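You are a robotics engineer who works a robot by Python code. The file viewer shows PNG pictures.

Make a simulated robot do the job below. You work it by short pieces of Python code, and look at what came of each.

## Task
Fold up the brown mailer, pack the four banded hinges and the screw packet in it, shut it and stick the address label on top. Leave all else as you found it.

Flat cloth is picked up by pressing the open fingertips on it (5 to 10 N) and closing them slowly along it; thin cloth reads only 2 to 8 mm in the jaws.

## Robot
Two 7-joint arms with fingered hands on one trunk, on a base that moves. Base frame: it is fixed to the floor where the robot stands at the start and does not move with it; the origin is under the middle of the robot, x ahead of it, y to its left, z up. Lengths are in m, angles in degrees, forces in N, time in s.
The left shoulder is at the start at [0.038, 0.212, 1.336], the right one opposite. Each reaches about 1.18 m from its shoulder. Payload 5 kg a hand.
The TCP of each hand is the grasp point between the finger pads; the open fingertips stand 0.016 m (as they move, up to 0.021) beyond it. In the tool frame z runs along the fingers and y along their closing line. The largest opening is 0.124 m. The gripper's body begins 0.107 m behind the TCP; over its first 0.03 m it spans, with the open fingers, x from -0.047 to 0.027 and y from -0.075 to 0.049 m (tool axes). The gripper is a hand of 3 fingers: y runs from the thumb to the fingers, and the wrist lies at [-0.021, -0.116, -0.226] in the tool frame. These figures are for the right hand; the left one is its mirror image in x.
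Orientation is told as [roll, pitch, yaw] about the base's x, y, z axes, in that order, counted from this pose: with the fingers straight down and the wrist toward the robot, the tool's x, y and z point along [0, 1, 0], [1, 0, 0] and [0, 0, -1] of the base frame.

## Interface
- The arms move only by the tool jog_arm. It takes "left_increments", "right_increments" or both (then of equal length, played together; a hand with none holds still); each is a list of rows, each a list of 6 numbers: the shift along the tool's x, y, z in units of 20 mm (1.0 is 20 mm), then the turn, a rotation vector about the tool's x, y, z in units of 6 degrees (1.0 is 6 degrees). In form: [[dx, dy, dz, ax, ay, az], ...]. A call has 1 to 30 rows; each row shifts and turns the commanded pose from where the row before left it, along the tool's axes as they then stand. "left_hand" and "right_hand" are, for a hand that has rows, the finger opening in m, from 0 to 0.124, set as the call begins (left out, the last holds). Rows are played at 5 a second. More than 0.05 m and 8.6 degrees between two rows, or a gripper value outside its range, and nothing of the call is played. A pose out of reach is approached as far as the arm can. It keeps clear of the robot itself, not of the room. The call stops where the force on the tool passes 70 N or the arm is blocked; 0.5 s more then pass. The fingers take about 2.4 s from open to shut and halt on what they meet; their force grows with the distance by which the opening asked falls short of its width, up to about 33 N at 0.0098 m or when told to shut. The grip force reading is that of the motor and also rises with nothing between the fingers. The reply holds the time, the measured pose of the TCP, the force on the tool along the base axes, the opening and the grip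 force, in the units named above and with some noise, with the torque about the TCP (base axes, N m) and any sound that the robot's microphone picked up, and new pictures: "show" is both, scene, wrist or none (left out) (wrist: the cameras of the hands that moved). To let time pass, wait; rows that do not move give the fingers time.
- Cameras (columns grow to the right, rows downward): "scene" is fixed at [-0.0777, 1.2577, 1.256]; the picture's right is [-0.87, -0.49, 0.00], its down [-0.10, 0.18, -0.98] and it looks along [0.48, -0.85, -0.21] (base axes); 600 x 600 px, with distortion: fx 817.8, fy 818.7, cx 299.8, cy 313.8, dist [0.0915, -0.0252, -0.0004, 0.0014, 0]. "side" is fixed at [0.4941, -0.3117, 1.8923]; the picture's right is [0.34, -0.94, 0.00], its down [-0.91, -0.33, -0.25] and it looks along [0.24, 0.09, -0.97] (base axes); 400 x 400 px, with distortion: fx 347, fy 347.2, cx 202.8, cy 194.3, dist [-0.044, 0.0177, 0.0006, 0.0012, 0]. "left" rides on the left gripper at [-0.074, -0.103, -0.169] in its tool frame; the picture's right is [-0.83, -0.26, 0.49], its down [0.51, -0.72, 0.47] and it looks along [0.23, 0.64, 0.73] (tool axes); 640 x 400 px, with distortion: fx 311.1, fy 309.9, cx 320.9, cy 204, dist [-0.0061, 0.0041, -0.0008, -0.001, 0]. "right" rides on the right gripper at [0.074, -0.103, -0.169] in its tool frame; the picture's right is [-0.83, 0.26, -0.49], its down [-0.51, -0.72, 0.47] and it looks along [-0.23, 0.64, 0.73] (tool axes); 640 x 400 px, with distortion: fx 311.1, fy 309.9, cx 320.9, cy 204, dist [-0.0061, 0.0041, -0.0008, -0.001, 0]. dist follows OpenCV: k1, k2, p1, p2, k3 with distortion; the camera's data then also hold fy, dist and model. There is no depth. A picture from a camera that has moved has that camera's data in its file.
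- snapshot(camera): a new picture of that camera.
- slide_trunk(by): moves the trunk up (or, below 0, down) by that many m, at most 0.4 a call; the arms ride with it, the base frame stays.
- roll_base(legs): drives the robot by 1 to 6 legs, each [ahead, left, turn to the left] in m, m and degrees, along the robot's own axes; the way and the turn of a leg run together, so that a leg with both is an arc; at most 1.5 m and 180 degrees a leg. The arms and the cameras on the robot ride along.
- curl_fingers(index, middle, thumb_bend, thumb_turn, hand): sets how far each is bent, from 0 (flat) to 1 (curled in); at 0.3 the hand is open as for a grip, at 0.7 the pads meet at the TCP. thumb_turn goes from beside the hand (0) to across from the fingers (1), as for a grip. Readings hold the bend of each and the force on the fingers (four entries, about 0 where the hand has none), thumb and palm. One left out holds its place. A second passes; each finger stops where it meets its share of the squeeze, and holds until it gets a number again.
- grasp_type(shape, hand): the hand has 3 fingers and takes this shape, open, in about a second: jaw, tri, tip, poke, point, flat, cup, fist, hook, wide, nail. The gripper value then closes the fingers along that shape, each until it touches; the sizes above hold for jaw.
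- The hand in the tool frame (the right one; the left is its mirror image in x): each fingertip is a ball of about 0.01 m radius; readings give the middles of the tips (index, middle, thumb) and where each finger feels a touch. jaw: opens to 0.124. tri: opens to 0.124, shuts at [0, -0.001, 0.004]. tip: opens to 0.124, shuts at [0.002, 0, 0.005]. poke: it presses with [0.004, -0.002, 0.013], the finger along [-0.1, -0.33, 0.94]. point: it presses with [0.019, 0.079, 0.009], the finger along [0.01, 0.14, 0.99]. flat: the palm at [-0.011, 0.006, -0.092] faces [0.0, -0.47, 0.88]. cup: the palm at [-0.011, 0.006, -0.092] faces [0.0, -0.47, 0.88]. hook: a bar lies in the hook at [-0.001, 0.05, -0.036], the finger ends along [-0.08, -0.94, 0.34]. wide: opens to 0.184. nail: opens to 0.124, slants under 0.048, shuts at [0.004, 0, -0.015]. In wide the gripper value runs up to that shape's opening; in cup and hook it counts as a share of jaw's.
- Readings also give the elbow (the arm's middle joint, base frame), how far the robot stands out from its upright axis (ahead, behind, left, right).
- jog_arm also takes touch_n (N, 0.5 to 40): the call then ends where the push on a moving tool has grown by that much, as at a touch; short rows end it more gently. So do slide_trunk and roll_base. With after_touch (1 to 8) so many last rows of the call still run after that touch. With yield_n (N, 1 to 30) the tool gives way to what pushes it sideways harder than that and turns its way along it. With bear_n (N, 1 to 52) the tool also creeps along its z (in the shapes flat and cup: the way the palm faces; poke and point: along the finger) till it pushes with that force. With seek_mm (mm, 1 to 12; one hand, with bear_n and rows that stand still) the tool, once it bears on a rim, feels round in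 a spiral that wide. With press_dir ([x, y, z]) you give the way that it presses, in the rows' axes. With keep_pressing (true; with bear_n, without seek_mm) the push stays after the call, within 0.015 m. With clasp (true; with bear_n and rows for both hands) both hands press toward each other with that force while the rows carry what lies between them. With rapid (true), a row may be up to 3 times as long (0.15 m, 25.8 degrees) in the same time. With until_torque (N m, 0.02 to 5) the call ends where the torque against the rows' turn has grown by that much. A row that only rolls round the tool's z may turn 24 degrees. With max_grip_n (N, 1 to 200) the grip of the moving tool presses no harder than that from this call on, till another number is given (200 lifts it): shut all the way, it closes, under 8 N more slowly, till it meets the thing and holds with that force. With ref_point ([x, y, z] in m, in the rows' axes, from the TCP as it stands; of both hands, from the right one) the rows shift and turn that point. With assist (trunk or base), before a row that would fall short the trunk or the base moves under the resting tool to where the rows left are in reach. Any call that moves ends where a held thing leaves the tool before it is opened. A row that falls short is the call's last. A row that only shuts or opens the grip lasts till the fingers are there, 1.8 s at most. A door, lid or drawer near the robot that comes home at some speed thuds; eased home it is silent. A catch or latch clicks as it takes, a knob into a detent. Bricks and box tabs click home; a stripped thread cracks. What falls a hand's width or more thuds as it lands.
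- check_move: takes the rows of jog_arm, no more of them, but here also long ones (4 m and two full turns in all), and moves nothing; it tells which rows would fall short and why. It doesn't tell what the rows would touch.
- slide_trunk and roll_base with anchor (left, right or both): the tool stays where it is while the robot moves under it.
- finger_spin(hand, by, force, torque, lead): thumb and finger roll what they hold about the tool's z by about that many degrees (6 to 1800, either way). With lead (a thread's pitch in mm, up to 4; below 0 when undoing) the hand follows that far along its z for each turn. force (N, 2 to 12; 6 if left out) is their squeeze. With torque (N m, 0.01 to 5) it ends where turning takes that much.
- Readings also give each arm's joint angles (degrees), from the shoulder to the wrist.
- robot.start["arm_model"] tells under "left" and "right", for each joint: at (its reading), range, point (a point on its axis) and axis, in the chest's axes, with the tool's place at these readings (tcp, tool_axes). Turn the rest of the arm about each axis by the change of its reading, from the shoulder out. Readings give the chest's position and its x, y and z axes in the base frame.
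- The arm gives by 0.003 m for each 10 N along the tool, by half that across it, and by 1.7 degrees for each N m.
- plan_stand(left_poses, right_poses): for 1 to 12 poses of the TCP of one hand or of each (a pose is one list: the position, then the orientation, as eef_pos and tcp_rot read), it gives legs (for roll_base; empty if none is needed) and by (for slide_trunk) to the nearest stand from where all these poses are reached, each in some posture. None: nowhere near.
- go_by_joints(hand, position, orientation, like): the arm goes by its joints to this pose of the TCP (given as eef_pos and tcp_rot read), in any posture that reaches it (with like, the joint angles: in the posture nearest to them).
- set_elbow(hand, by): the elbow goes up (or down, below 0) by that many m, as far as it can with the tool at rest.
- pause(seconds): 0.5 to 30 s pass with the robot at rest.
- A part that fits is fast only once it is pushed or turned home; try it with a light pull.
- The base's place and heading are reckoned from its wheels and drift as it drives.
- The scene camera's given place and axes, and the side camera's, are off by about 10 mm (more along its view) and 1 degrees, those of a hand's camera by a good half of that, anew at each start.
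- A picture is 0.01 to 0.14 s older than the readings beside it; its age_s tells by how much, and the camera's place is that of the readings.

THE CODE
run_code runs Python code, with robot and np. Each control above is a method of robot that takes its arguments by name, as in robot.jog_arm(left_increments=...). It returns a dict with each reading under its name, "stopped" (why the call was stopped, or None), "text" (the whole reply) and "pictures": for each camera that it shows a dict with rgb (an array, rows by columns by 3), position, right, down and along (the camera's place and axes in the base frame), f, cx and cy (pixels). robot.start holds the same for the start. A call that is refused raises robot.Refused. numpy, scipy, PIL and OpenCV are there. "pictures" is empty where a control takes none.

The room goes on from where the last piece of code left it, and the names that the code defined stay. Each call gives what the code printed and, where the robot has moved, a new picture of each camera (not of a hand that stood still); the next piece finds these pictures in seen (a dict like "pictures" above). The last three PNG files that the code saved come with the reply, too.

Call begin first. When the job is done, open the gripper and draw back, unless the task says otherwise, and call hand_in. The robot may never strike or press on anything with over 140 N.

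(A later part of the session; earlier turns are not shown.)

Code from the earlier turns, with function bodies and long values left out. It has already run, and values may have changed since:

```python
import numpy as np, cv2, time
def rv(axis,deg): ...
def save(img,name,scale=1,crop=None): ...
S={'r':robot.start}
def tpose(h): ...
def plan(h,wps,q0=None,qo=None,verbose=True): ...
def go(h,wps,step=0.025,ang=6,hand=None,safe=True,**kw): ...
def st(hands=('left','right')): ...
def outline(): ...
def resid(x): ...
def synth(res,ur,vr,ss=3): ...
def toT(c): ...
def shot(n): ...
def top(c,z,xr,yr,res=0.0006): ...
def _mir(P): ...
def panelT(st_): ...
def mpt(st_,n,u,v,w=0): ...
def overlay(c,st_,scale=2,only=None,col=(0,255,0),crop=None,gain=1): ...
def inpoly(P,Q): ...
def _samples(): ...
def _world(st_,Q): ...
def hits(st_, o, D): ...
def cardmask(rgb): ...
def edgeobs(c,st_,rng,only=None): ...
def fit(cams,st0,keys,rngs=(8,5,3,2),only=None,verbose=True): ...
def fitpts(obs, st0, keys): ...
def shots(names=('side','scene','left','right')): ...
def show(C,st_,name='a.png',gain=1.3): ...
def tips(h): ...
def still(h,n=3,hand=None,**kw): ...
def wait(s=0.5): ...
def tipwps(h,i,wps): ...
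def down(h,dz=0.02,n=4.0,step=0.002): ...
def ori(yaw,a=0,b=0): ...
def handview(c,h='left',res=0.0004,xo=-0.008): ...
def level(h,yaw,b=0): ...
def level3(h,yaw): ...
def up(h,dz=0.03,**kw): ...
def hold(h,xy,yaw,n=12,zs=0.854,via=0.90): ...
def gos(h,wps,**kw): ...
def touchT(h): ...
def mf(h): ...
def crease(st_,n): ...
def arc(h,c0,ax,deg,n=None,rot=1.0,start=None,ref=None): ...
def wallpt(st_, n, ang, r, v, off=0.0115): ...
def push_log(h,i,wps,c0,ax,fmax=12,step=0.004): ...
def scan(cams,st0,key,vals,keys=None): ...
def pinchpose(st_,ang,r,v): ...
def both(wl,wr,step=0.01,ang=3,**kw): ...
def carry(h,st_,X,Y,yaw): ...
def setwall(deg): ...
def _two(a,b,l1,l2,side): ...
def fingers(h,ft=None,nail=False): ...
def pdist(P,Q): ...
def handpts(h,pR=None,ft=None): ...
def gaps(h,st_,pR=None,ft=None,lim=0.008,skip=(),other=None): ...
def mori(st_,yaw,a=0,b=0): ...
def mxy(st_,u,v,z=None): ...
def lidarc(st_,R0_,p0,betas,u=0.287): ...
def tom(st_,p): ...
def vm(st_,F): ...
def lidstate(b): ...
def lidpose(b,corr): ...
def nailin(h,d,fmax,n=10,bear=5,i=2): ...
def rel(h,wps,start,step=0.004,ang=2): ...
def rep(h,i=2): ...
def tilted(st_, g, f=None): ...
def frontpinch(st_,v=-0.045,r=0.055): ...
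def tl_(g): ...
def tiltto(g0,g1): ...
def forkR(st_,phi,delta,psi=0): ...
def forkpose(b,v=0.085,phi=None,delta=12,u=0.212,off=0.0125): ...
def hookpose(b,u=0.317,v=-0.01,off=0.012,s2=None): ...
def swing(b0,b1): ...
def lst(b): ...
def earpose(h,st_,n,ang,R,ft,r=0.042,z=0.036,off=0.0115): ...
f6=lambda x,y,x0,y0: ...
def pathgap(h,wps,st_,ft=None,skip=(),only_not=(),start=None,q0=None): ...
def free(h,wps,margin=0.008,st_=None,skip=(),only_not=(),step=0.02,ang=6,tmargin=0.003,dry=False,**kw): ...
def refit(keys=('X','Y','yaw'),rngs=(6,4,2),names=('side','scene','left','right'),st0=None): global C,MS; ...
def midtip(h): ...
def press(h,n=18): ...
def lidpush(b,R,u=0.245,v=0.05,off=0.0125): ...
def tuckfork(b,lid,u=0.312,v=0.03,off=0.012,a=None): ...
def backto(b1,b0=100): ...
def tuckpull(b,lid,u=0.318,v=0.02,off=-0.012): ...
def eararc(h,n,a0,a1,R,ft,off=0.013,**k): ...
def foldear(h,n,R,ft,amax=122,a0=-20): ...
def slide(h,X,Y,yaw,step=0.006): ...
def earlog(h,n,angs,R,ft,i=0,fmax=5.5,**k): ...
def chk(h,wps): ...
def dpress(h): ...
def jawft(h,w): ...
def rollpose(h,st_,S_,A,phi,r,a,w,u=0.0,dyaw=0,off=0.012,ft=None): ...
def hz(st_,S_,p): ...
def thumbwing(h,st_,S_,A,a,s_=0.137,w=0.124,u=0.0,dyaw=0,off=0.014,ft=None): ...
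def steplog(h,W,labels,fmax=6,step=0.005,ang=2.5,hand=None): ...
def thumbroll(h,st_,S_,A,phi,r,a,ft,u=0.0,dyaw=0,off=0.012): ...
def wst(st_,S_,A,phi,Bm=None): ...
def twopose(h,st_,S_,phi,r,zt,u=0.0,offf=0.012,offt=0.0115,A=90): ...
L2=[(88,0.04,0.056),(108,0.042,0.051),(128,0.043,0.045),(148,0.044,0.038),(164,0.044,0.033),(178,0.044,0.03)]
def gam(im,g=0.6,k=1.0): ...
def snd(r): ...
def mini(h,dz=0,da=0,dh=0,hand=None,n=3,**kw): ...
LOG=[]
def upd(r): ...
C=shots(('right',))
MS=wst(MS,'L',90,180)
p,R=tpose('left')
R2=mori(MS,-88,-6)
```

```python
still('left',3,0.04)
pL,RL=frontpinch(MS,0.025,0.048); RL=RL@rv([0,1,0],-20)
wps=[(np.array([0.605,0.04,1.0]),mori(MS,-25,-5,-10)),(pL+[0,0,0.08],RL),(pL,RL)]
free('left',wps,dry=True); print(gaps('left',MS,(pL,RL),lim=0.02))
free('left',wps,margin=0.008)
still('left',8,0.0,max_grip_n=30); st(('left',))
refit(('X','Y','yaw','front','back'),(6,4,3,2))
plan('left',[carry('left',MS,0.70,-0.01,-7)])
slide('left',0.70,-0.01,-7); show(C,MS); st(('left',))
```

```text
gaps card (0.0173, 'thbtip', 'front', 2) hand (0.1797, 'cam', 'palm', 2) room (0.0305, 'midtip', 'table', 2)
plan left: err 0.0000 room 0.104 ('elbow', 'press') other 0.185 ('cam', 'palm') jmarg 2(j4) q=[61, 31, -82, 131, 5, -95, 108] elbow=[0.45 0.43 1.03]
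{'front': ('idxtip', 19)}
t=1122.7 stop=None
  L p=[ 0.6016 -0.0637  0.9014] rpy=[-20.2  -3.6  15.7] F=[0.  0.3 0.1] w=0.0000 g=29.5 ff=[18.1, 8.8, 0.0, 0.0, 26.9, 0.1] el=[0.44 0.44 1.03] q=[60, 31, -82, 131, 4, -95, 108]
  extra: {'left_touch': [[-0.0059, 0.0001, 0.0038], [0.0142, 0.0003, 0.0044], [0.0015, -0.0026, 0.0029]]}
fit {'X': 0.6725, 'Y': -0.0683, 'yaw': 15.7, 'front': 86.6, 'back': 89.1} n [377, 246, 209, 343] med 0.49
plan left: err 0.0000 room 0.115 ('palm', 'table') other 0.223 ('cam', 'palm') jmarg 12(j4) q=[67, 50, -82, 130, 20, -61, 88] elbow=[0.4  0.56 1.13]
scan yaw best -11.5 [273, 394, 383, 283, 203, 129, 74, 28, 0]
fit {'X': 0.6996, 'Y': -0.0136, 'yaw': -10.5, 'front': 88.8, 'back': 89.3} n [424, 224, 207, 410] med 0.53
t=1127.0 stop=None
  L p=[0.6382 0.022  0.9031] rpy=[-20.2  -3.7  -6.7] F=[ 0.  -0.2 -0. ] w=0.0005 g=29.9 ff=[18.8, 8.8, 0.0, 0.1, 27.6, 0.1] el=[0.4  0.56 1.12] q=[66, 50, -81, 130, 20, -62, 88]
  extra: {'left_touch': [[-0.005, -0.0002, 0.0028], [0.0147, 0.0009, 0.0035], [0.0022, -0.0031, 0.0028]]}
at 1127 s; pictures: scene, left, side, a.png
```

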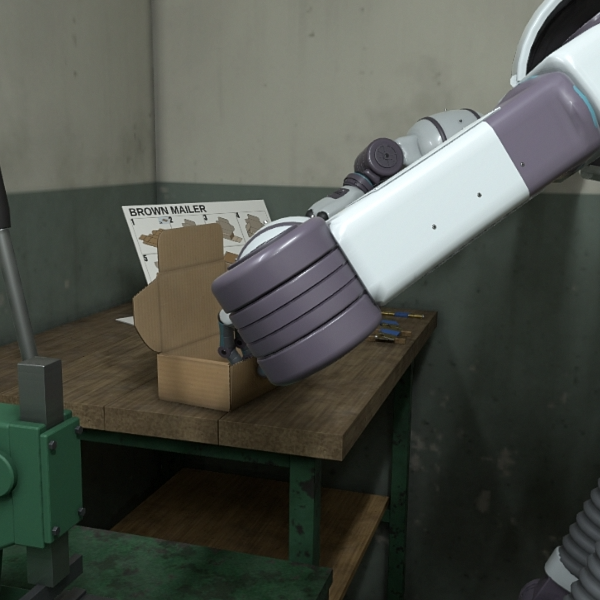

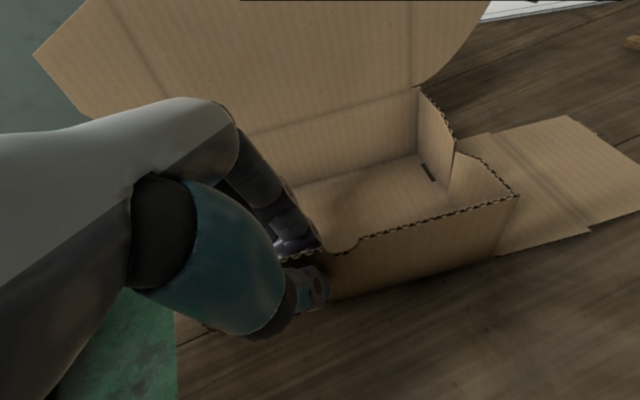

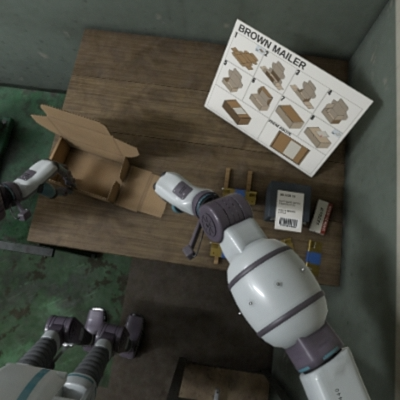

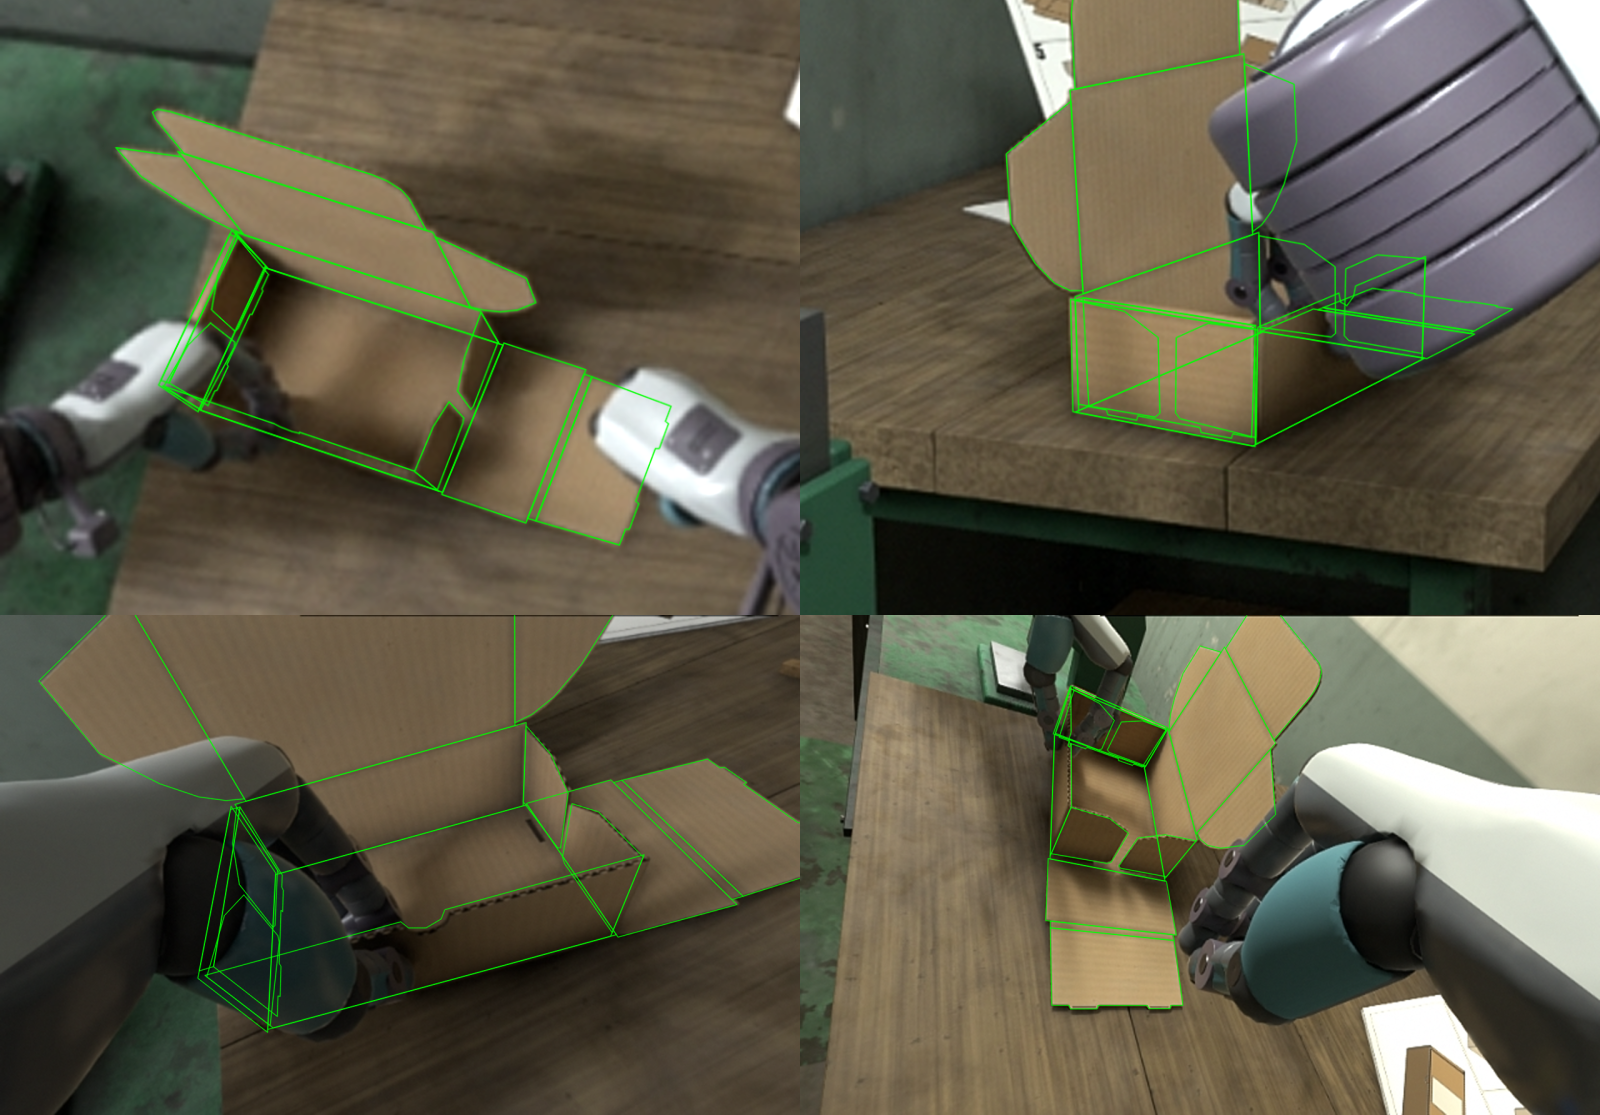

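```python
still('right',9,0.11,max_grip_n=200); ftr=np.array(S['r']['right_fingertips']); print(ftr)
DY=5; AP=-42; U0=-0.025
def tw(A,a,s_,off,dy=DY,u=U0): return thumbwing('right',MS,'R',A,a,s_=s_,dyaw=dy,off=off,ft=ftr,u=u)
w=[tw(0,-30,0.19,-0.08),tw(0,AP,0.182,-0.04),tw(0,AP,0.18,-0.014)]
print([np.round(p_+R_@ftr[2],3) for p_,R_ in w])
free('right',w,dry=True); plan('right',w+[tw(0,AP,0.138,-0.014)])
print(gaps('right',MS,tw(0,AP,0.138,-0.014),ftr,lim=0.02))
```

```text
[[ 0.0082  0.065   0.0048]
 [-0.0159  0.0638  0.005 ]
 [ 0.0004 -0.0657  0.0047]]
[array([ 0.621, -0.303,  0.934]), array([ 0.622, -0.295,  0.894]), array([ 0.623, -0.293,  0.868])]
gaps card (0.0203, 'thbtip', 'innerR', 2) hand (0.1955, 'idxtip', 'idx2', 2) room (0.005, 'thbtip', 'table', 2)
plan right: err 0.0000 room 0.052 ('upper', 'rack') other 0.281 ('palm', 'cam') jmarg 0(j5) q=[38, 73, -52, 104, 163, -44, -111] elbow=[ 0.23 -0.65  1.19]
plan right: err 0.0000 room 0.052 ('upper', 'rack') other 0.267 ('palm', 'palm') jmarg 0(j5) q=[41, 70, -53, 106, 160, -40, -108] elbow=[ 0.24 -0.64  1.17]
{'innerR': ('thbtip', 4)}
at 1130 s; pictures: scene, right, side
```

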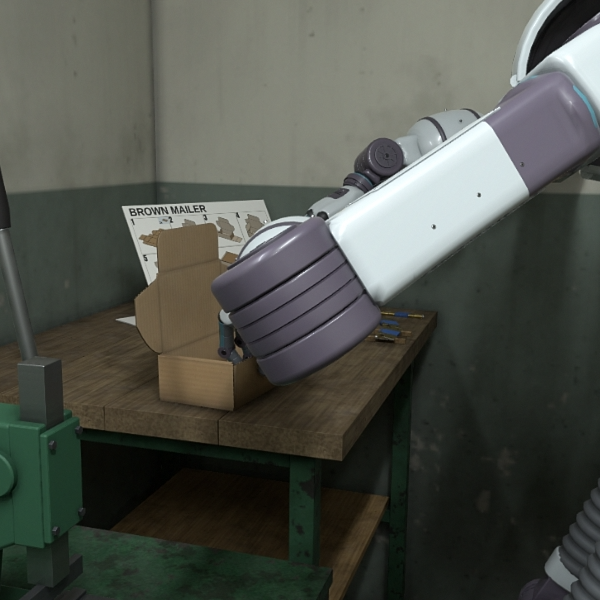

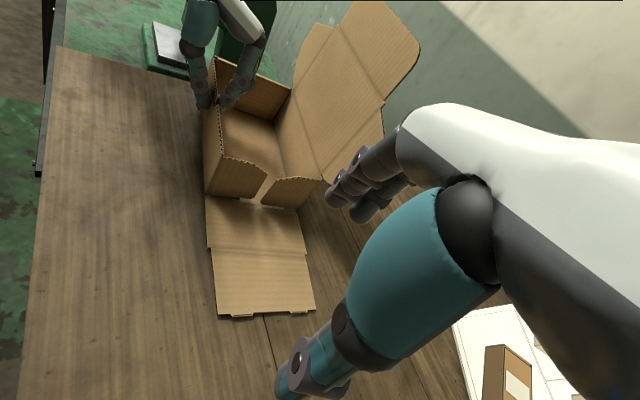

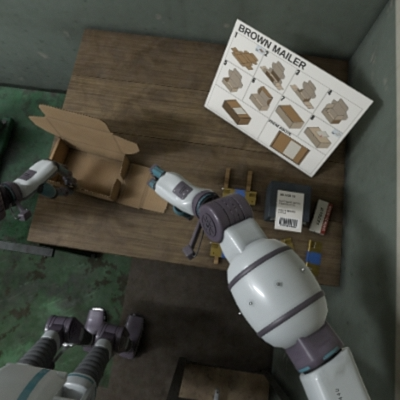

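```python
C=shots(); m=scan(list(C.values()),MS,'yaw',np.arange(-18,-7,1.)); refit(('X','Y','yaw','front','back'),(8,5,3,2),st0=m)
DY=8; AP=-35
def tw(A,a,s_,off,dy=None,u=U0): return thumbwing('right',MS,'R',A,a,s_=s_,dyaw=DY if dy is None else dy,off=off,ft=ftr,u=u)
w=[tw(0,-25,0.19,-0.08),tw(0,AP,0.184,-0.04),tw(0,AP,0.182,-0.018)]
free('right',w,dry=True); plan('right',w+[tw(0,AP,0.138,-0.018)])
free('right',w,step=0.015); st()
show(C,MS)
```

```text
scan yaw best -8.0 [0, 21, 46, 73, 104, 135, 195, 258, 345, 412, 477]
fit {'X': 0.7003, 'Y': -0.0136, 'yaw': -7.2, 'front': 89.0, 'back': 88.6} n [429, 226, 223, 390] med 0.58
gaps card (0.0241, 'thbtip', 'innerR', 2) hand (0.1904, 'idxtip', 'idx2', 2) room (0.009, 'thbtip', 'table', 2)
plan right: err 0.0001 room 0.053 ('upper', 'rack') other 0.281 ('palm', 'cam') jmarg 7(j5) q=[53, 74, -66, 104, 157, -40, -104] elbow=[ 0.25 -0.65  1.21]
plan right: err 0.0001 room 0.053 ('upper', 'rack') other 0.253 ('palm', 'palm') jmarg 7(j5) q=[55, 71, -67, 107, 154, -36, -100] elbow=[ 0.27 -0.65  1.2 ]
t=1133.6 stop=None
  L p=[0.6382 0.0218 0.9035] rpy=[-20.2  -3.7  -6.8] F=[ 0.5 -0.1 -0.5] w=0.0004 g=29.6 ff=[17.3, 9.0, 0.1, 0.0, 26.0, 0.0] el=[0.41 0.56 1.13] q=[68, 50, -82, 130, 20, -62, 88]
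  R p=[ 0.6524 -0.2488  0.9116] rpy=[ -0.1 -35.2  74.8] F=[ 0.2 -0.4  0.5] w=0.1118 g=0.0 ff=[0.0, 0.0, 0.0, 0.0, 0.0, 0.0] el=[ 0.25 -0.65  1.21] q=[51, 74, -62, 105, 156, -40, -103]
  extra: {'left_touch': [[-0.0078, 0.0007, 0.003], [0.0167, 0.0013, 0.0037], [-0.001, -0.0031, 0.0027]]}
at 1134 s; pictures: scene, right, side, a.png
```

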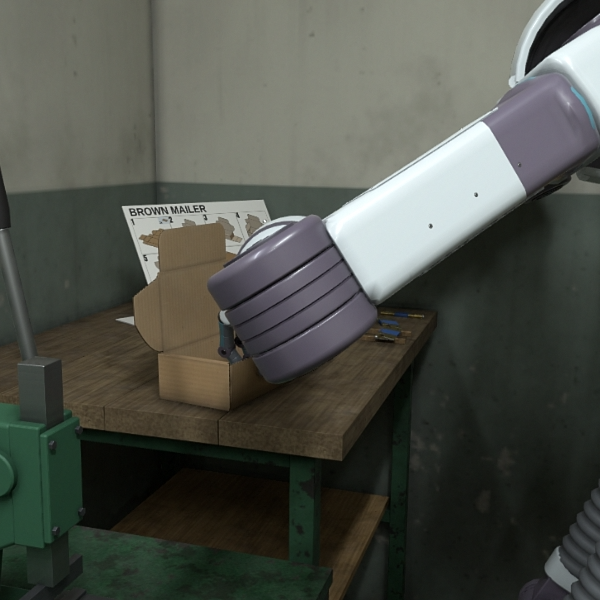

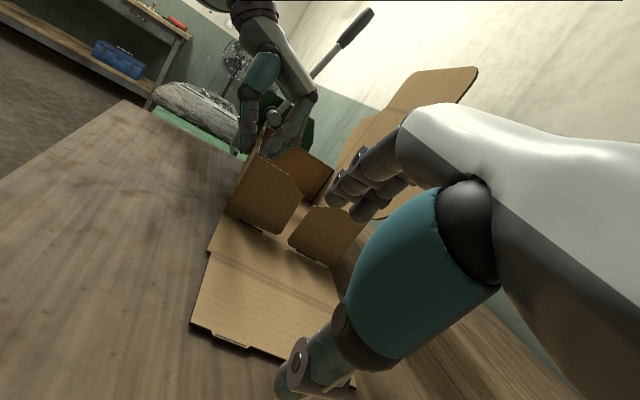

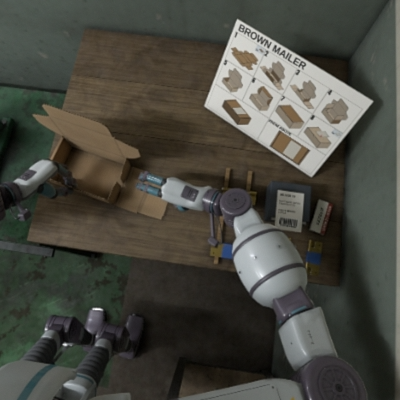

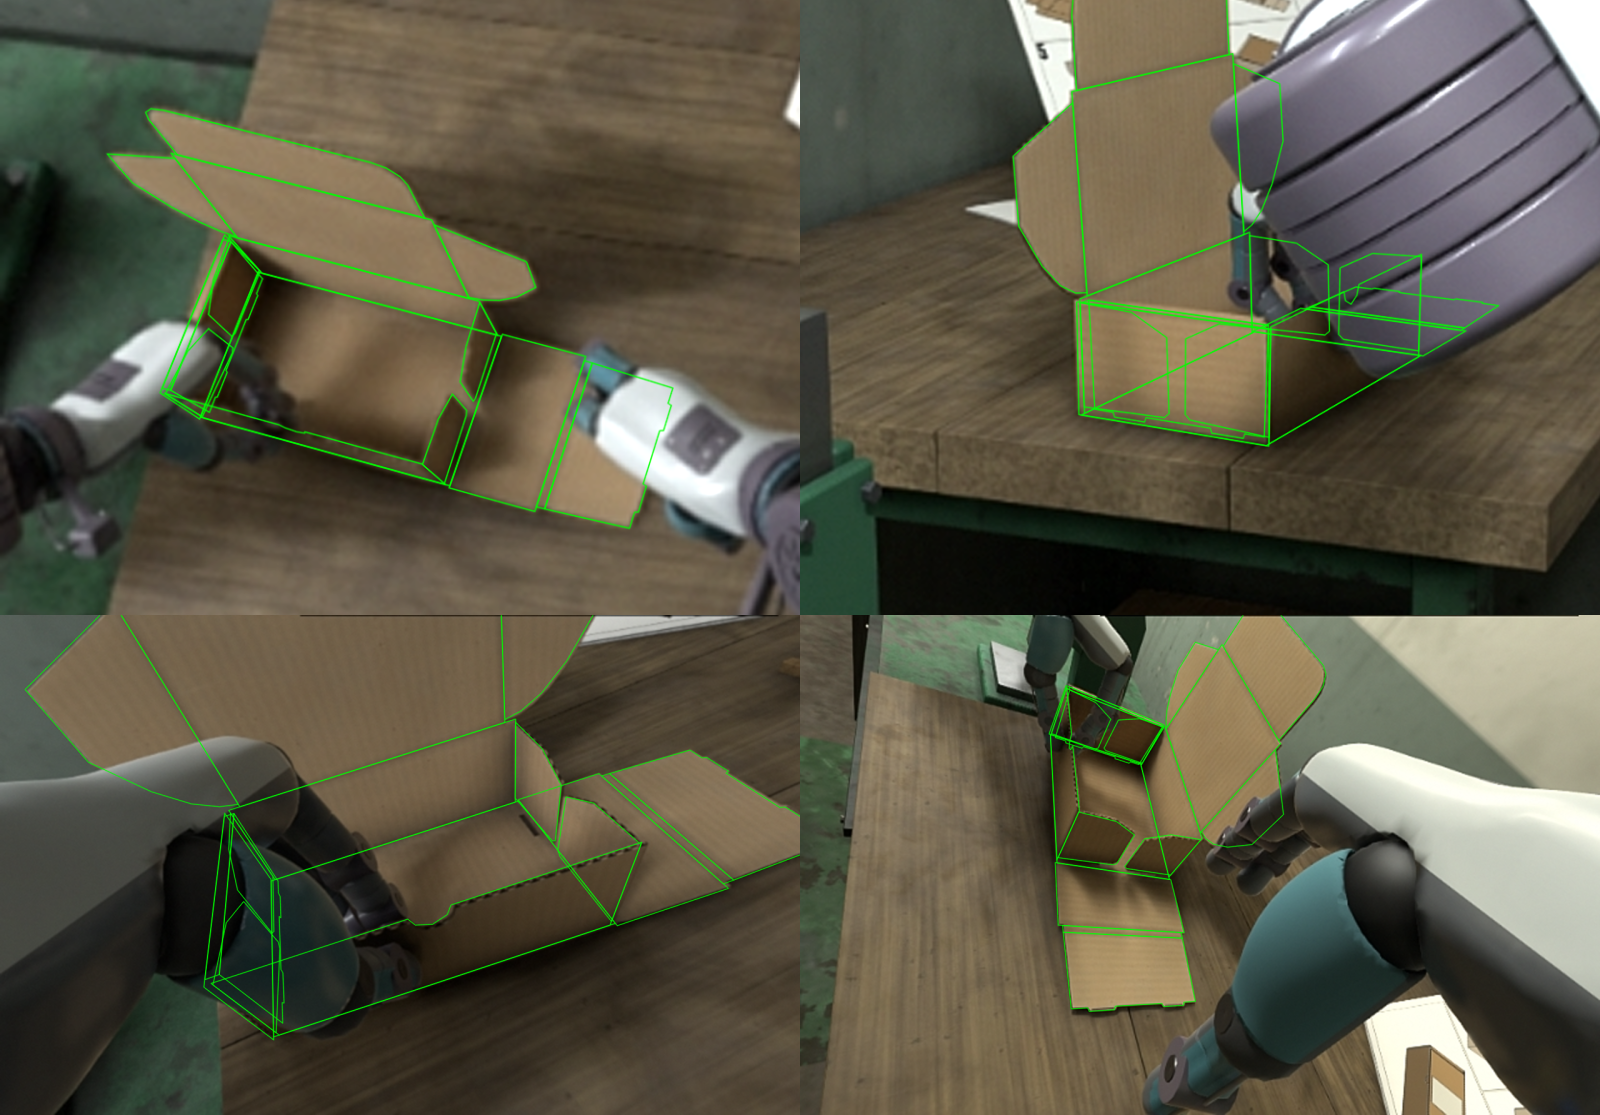

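```python
still('left',7,bear_n=2,press_dir=dpress('left')); st(('left',))
C=shots(); m=scan(list(C.values()),MS,'yaw',np.arange(-13,-3,1.)); refit(('X','Y','yaw','front','back'),(8,5,3,2),st0=m)
um=rv([0,0,1],MS['yaw'])@[1,0,0]; cL=mxy(MS,0,0.11,0.0); PL0=tpose('left')
w=arc('left',cL,um,-9,n=6); plan('left',w)
go('left',w,step=0.004,ang=1.5); wait(0.8); st(('left',))
def rolled(st_,g):
    um=rv([0,0,1],st_['yaw'])@[1,0,0]; c=mxy(st_,0,0.11,0.0); o=c+rv(um,g)@(np.array([st_['X'],st_['Y'],0.854])-c)
    return {**st_,'X':o[0],'Y':o[1],'Z':o[2],'roll':g,'pitch':0}
C=shots(); MT=fit(list(C.values()),rolled(MS,-8),['X','Y','Z','yaw','roll','pitch'],rngs=(12,8,5,3,2)); show(C,MT)
print('wing tip',mpt(MT,'innerR',U0,-0.26))
```

```text
t=1135.3 stop=None
  L p=[0.6373 0.0209 0.9015] rpy=[-20.2  -3.7  -6.8] F=[-0.2  0.   1.1] w=0.0005 g=30.2 ff=[18.0, 9.2, 0.0, 0.0, 26.7, 0.1] el=[0.41 0.56 1.13] q=[67, 50, -82, 130, 19, -62, 88]
  extra: {'left_touch': [[-0.0069, -0.0006, 0.0029], [0.0157, 0.0017, 0.0039], [-0.0002, -0.0031, 0.0031]]}
scan yaw best -12.0 [269, 290, 248, 208, 179, 141, 103, 43, 23, 0]
fit {'X': 0.6981, 'Y': -0.0171, 'yaw': -11.6, 'front': 86.4, 'back': 89.4} n [404, 229, 203, 332] med 0.54
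plan left: err 0.0002 room 0.116 ('palm', 'table') other 0.299 ('palm', 'palm') jmarg 14(j4) q=[66, 54, -80, 130, 22, -51, 91] elbow=[0.38 0.59 1.14]
t=1137.7 stop=None
  L p=[0.6407 0.0306 0.9135] rpy=[-29.   -2.6  -6.7] F=[-0.   0.1  0. ] w=0.0005 g=30.4 ff=[18.0, 9.3, 0.1, 0.0, 27.1, 0.0] el=[0.38 0.59 1.14] q=[66, 54, -79, 130, 23, -50, 90]
  extra: {'left_touch': [[-0.0057, -0.0008, 0.0028], [0.0148, 0.0, 0.0047], [-0.0008, -0.0035, 0.0026]]}
fit {'X': 0.6988, 'Y': -0.0118, 'Z': 0.8667, 'yaw': -10.4, 'roll': -6.3, 'pitch': 1.5} n [456, 276, 216, 388] med 0.52
wing tip [ 0.6284 -0.2616  0.8961]
at 1138 s; pictures: scene, left, side, a.png
```

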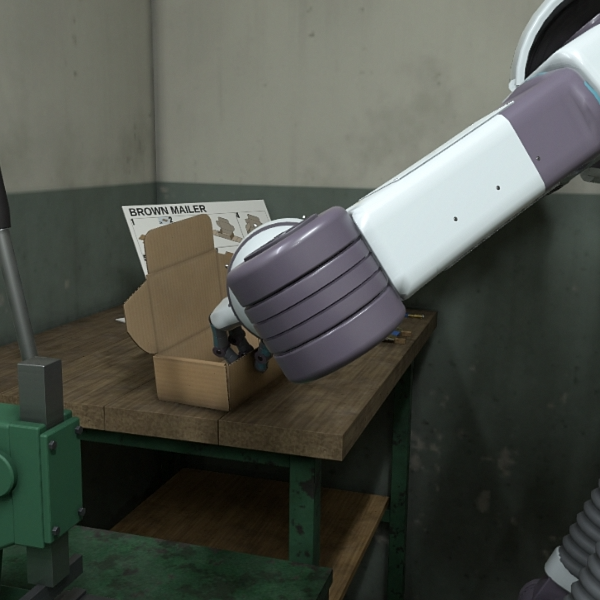

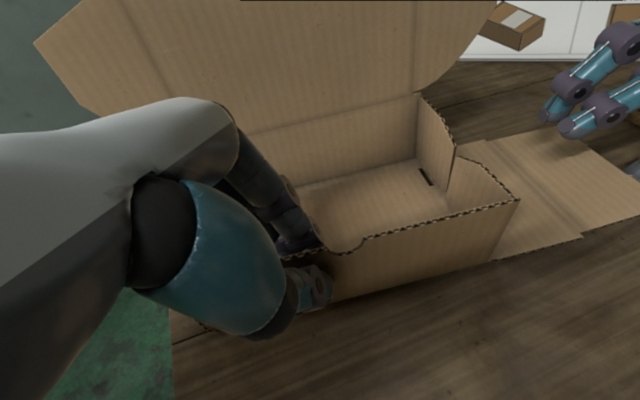

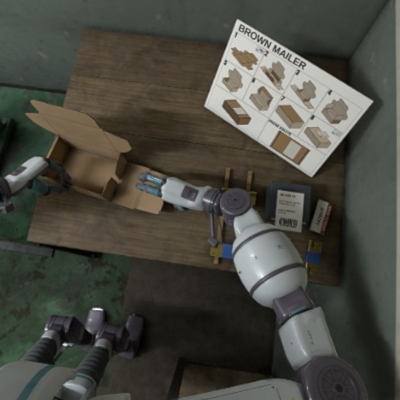

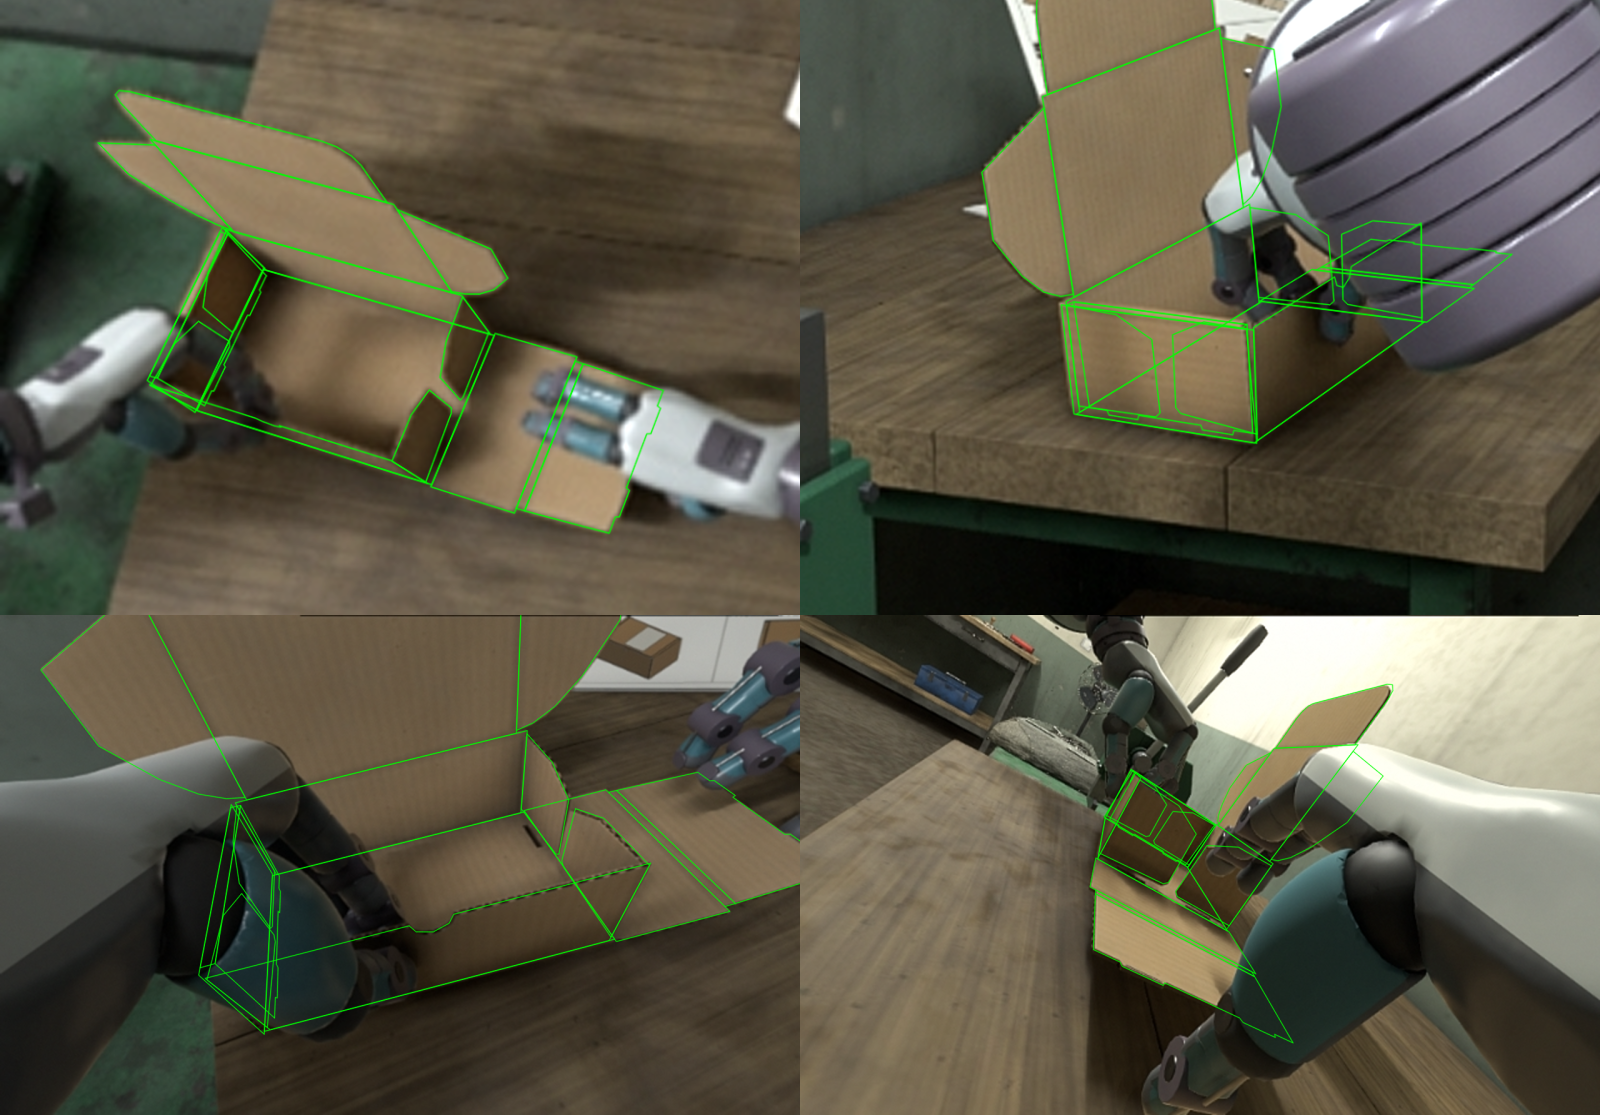

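```python
M0={**MS,'X':MT['X']-0.001,'Y':MT['Y']-0.002,'yaw':MT['yaw']}
R=mori(M0,90-DY,AP); pt=mxy(M0,U0,-0.1085-0.138,0.02); w1=(pt-R@ftr[2],R)
print(gaps('right',MT,w1,ftr,lim=0.02))
r=go('right',[w1],step=0.004); still('right',3); rep('right')
r=go('left',arc('left',cL,um,9,n=6),step=0.003,ang=1.2); still('left',3); st()
still('left',8,bear_n=12,press_dir=dpress('left'),keep_pressing=True); st()
C=shots(); m=scan(list(C.values()),wst(M0,'R',12,6),'yaw',np.arange(-15,-5,1.)); MS=fit(list(C.values()),m,['X','Y','yaw','front','sideR','stripR'],rngs=(10,6,3,2)); show(C,MS)
```

```text
{'innerR': ('thb2', -4)}
[-0.0188 -0.2466  0.0199] F [ 0.9 -3.6  0.4] [0.0, 0.0, 0.0, 0.1, 3.3, 0.0] [-0.0201 -0.2473  0.0414] 
t=1145.2 stop=None
  L p=[0.6403 0.0242 0.9016] rpy=[-20.3  -3.5  -7. ] F=[0.1 5.  2.9] w=0.0001 g=30.0 ff=[17.8, 7.7, 0.0, 0.0, 26.5, 0.1] el=[0.41 0.56 1.13] q=[68, 50, -82, 130, 20, -61, 88]
  R p=[ 0.6459 -0.2058  0.9138] rpy=[ -0.5 -34.9  72.1] F=[-0.  -4.3  1. ] w=0.1116 g=0.1 ff=[0.1, 0.0, 0.0, 0.0, 3.7, 0.0] el=[ 0.24 -0.64  1.18] q=[42, 71, -53, 110, 146, -33, -94]
  extra: {'left_touch': [[-0.0069, 0.0001, 0.0036], [0.0177, 0.0003, 0.0042], [-0.0001, -0.0027, 0.0027]], 'right_touch': [None, None, [0.0039, -0.0531, -0.0159]]}
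t=1147.0 stop=None
  L p=[0.6404 0.0242 0.9011] rpy=[-20.5  -3.8  -7. ] F=[ 0.3  5.4 10.5] w=0.0001 g=30.2 ff=[19.6, 8.1, 0.0, 0.1, 27.3, 0.0] el=[0.4  0.56 1.13] q=[67, 50, -82, 130, 20, -61, 88]
  R p=[ 0.6449 -0.2042  0.9149] rpy=[ -0.5 -35.   72.2] F=[ 0.4 -3.4  0.7] w=0.1079 g=0.1 ff=[0.0, 0.0, 0.1, 0.0, 2.1, 0.0] el=[ 0.24 -0.65  1.18] q=[42, 71, -52, 110, 147, -33, -94]
  extra: {'left_still pressing with': 12, 'left_touch': [[-0.0073, -0.0011, 0.0026], [0.0162, 0.0003, 0.0034], [-0.0007, -0.0028, 0.0024]], 'right_touch': [None, None, [0.003, -0.0543, -0.0164]]}
scan yaw best -10.0 [22, 78, 148, 209, 249, 254, 200, 149, 68, 0]
fit {'X': 0.6988, 'Y': -0.0123, 'yaw': -10.7, 'front': 88.9, 'sideR': 7.0, 'stripR': 18.4} n [431, 236, 203, 371] med 0.55
at 1147 s; pictures: scene, right, left, side, a.png
```

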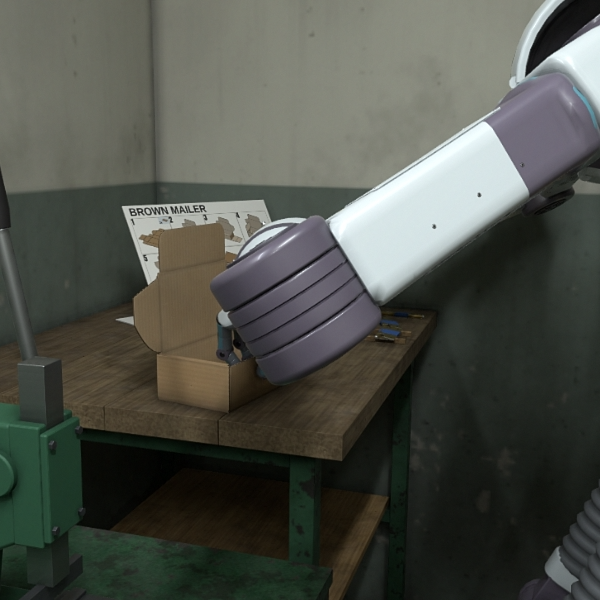

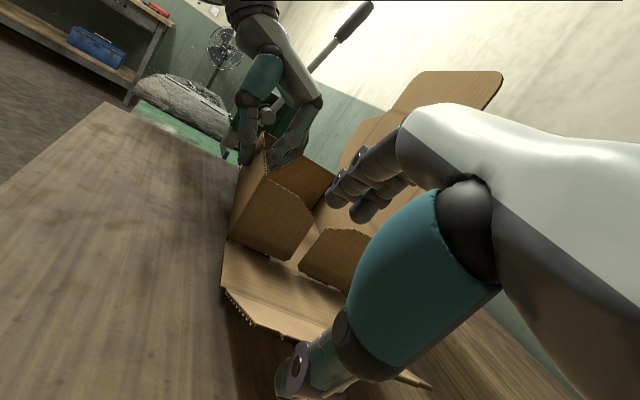

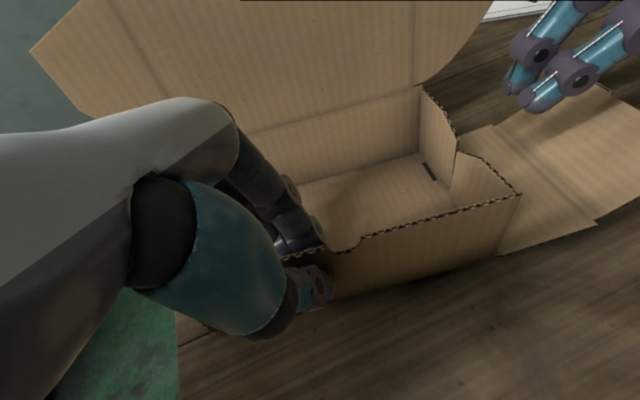

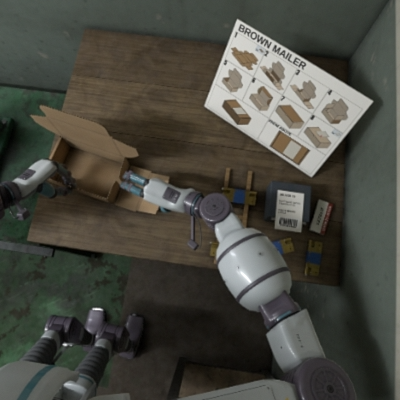

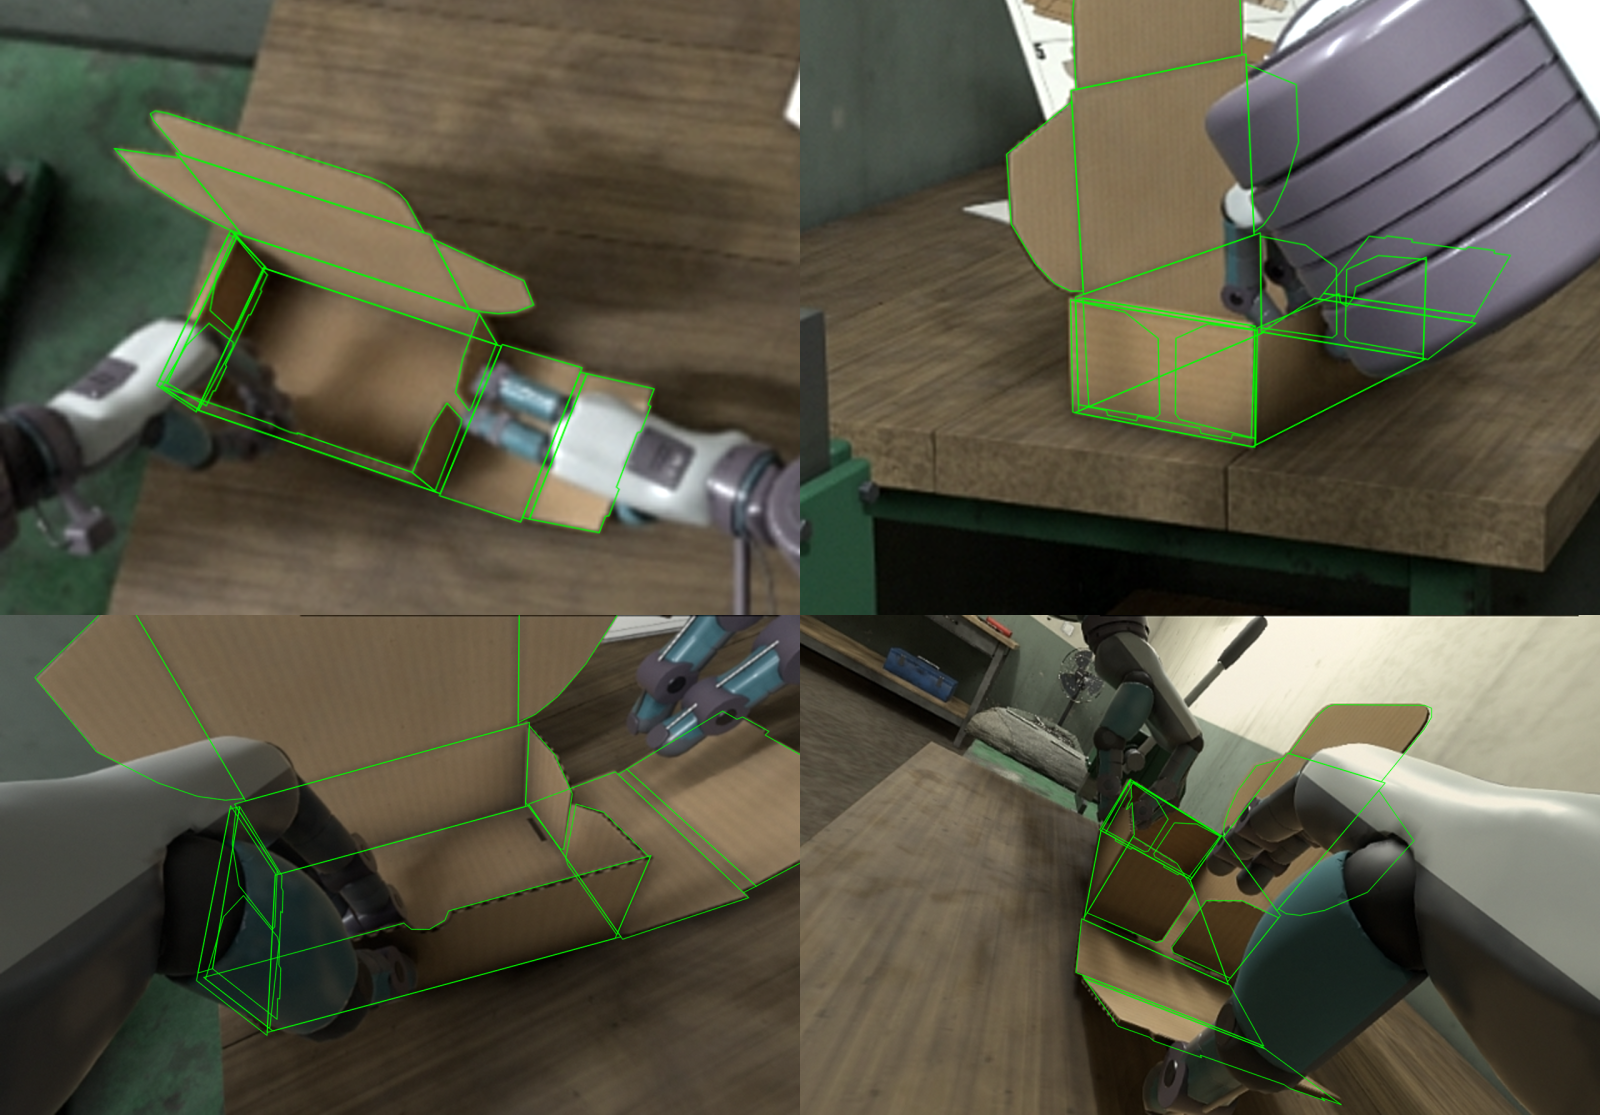

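```python
L=[(22,-35,0.019),(33,-35,0.015),(45,-35,0.013)]
ok=steplog('right',[tw(A,a,0.138,o,u=-0.018) for A,a,o in L],L); assert ok
oth=handpts('left')
L=[(48,20,0.058,-34,0.09,8),(62,20,0.058,-32,0.07,8),(76,20,0.058,-30,0.05,8),(88,22,0.056,-30,0.04,8),(90,35,0.055,-30,0.04,8),(90,50,0.055,-30,0.04,8),(90,62,0.055,-30,0.04,8)]
W=[thumbroll('right',MS,'R',A,phi,r,a,jawft('right',w_),dyaw=dy,u=-0.01) for A,phi,r,a,w_,dy in L]
for l,p_ in zip(L,W):
    g=gaps('right',wst(MS,'R',l[0],l[1]),p_,jawft('right',l[4]),lim=0.008,skip=('thbtip','thb2'),other=oth); assert not g,g
plan('right',W)
hs=[l[4] if (k==0 or l[4]!=L[k-1][4]) else None for k,l in enumerate(L)]
ok=steplog('right',W,L,hand=hs)
refit(('X','Y','yaw','sideR','stripR'),(10,6,3,2),st0=wst(MS,'R',89,62)); show(C,MS); st()
```

```text
(22, -35, 0.019) F [-1.5 -2.6  0.7] [0.0, 0.0, 0.1, 0.0, 1.6, 0.0] w 0.109 [None, None, [-0.1363, 0.0606]] oF [ 0.1  4.  11.9]  
(33, -35, 0.015) F [ 0.1 -0.6 -0.4] [0.0, 0.0, 0.0, 0.1, 0.7, 0.0] w 0.1096 [None, None, [-0.1234, 0.0845]] oF [-0.8  3.7 12.2]  
(45, -35, 0.013) F [-0.3 -0.7 -0.7] [0.1, 0.0, 0.0, 0.0, 0.8, 0.1] w 0.1106 [None, None, [-0.1025, 0.1044]] oF [ 0.   3.7 12.2]  
plan right: err 0.0002 room 0.067 ('upper', 'rack') other 0.111 ('palm', 'palm') jmarg 25(j4) q=[71, 60, -75, 117, 106, -22, -43] elbow=[ 0.37 -0.6   1.18]
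(48, 20, 0.058, -34, 0.09, 8) F [-0.  -0.3 -0.5] [0.1, 0.1, 0.1, 0.1, 0.6, 0.0] w 0.0935 [None, None, [-0.0852, 0.1123]] oF [-0.3  3.3 11.9]  
(62, 20, 0.058, -32, 0.07, 8) F [ 0.  -0.6 -0.2] [0.0, 0.0, 0.1, 0.0, 0.6, 0.0] w 0.0748 [None, None, [-0.0541, 0.1259]] oF [-0.5  3.7 12.1]  
(76, 20, 0.058, -30, 0.05, 8) F [ 0.  -0.6  0. ] [0.1, 0.0, 0.0, 0.0, 0.5, 0.1] w 0.0515 [None, None, [-0.0152, 0.1367]] oF [ 0.3  3.1 12.2]  
(88, 22, 0.056, -30, 0.04, 8) F [-0.1 -0.3  0.5] [0.1, 0.0, 0.1, 0.0, 0.8, 0.0] w 0.0408 [None, None, [0.0148, 0.1336]] oF [ 0.2  2.8 11.7]  
(90, 35, 0.055, -30, 0.04, 8) F [ 0.2 -1.8 -0.3] [0.0, 0.1, 0.0, 0.0, 1.6, 0.0] w 0.0406 [None, None, [0.0332, 0.1277]] oF [-0.2  3.4 12.1]  
(90, 50, 0.055, -30, 0.04, 8) F [ 0.3 -1.6  0.5] [0.1, 0.1, 0.0, 0.0, 2.0, 0.1] w 0.041 [None, None, [0.0413, 0.1112]] oF [ 0.4  2.7 11.5]  
(90, 62, 0.055, -30, 0.04, 8) F [ 0.1 -0.4  1.3] [0.1, 0.0, 0.1, 0.1, 1.5, 0.0] w 0.0417 [None, None, [0.0532, 0.1028]] oF [ 0.3  3.4 12.3]  
fit {'X': 0.6985, 'Y': -0.0116, 'yaw': -10.7, 'sideR': 89.7, 'stripR': 53.5} n [346, 234, 189, 202] med 0.67
t=1167.0 stop=None
  L p=[0.6395 0.0242 0.901 ] rpy=[-20.4  -3.9  -7.1] F=[ 0.9  3.3 12.3] w=0.0001 g=29.6 ff=[19.0, 8.3, 0.0, 0.1, 27.2, 0.0] el=[0.41 0.56 1.12] q=[67, 50, -82, 130, 20, -61, 88]
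  R p=[ 0.6843 -0.0444  0.9853] rpy=[  0.3 -30.1  71.2] F=[ 0.  -0.4  1.3] w=0.0417 g=0.0 ff=[0.1, 0.0, 0.1, 0.1, 1.5, 0.0] el=[ 0.37 -0.6   1.18] q=[70, 60, -74, 117, 106, -22, -43]
  extra: {'left_still pressing with': 12, 'left_touch': [[-0.0069, -0.0006, 0.0033], [0.0169, -0.0001, 0.0033], [-0.0005, -0.0037, 0.0031]], 'right_touch': [None, None, [0.0053, -0.0343, 0.0154]]}
at 1167 s; pictures: scene, right, side, a.png
```

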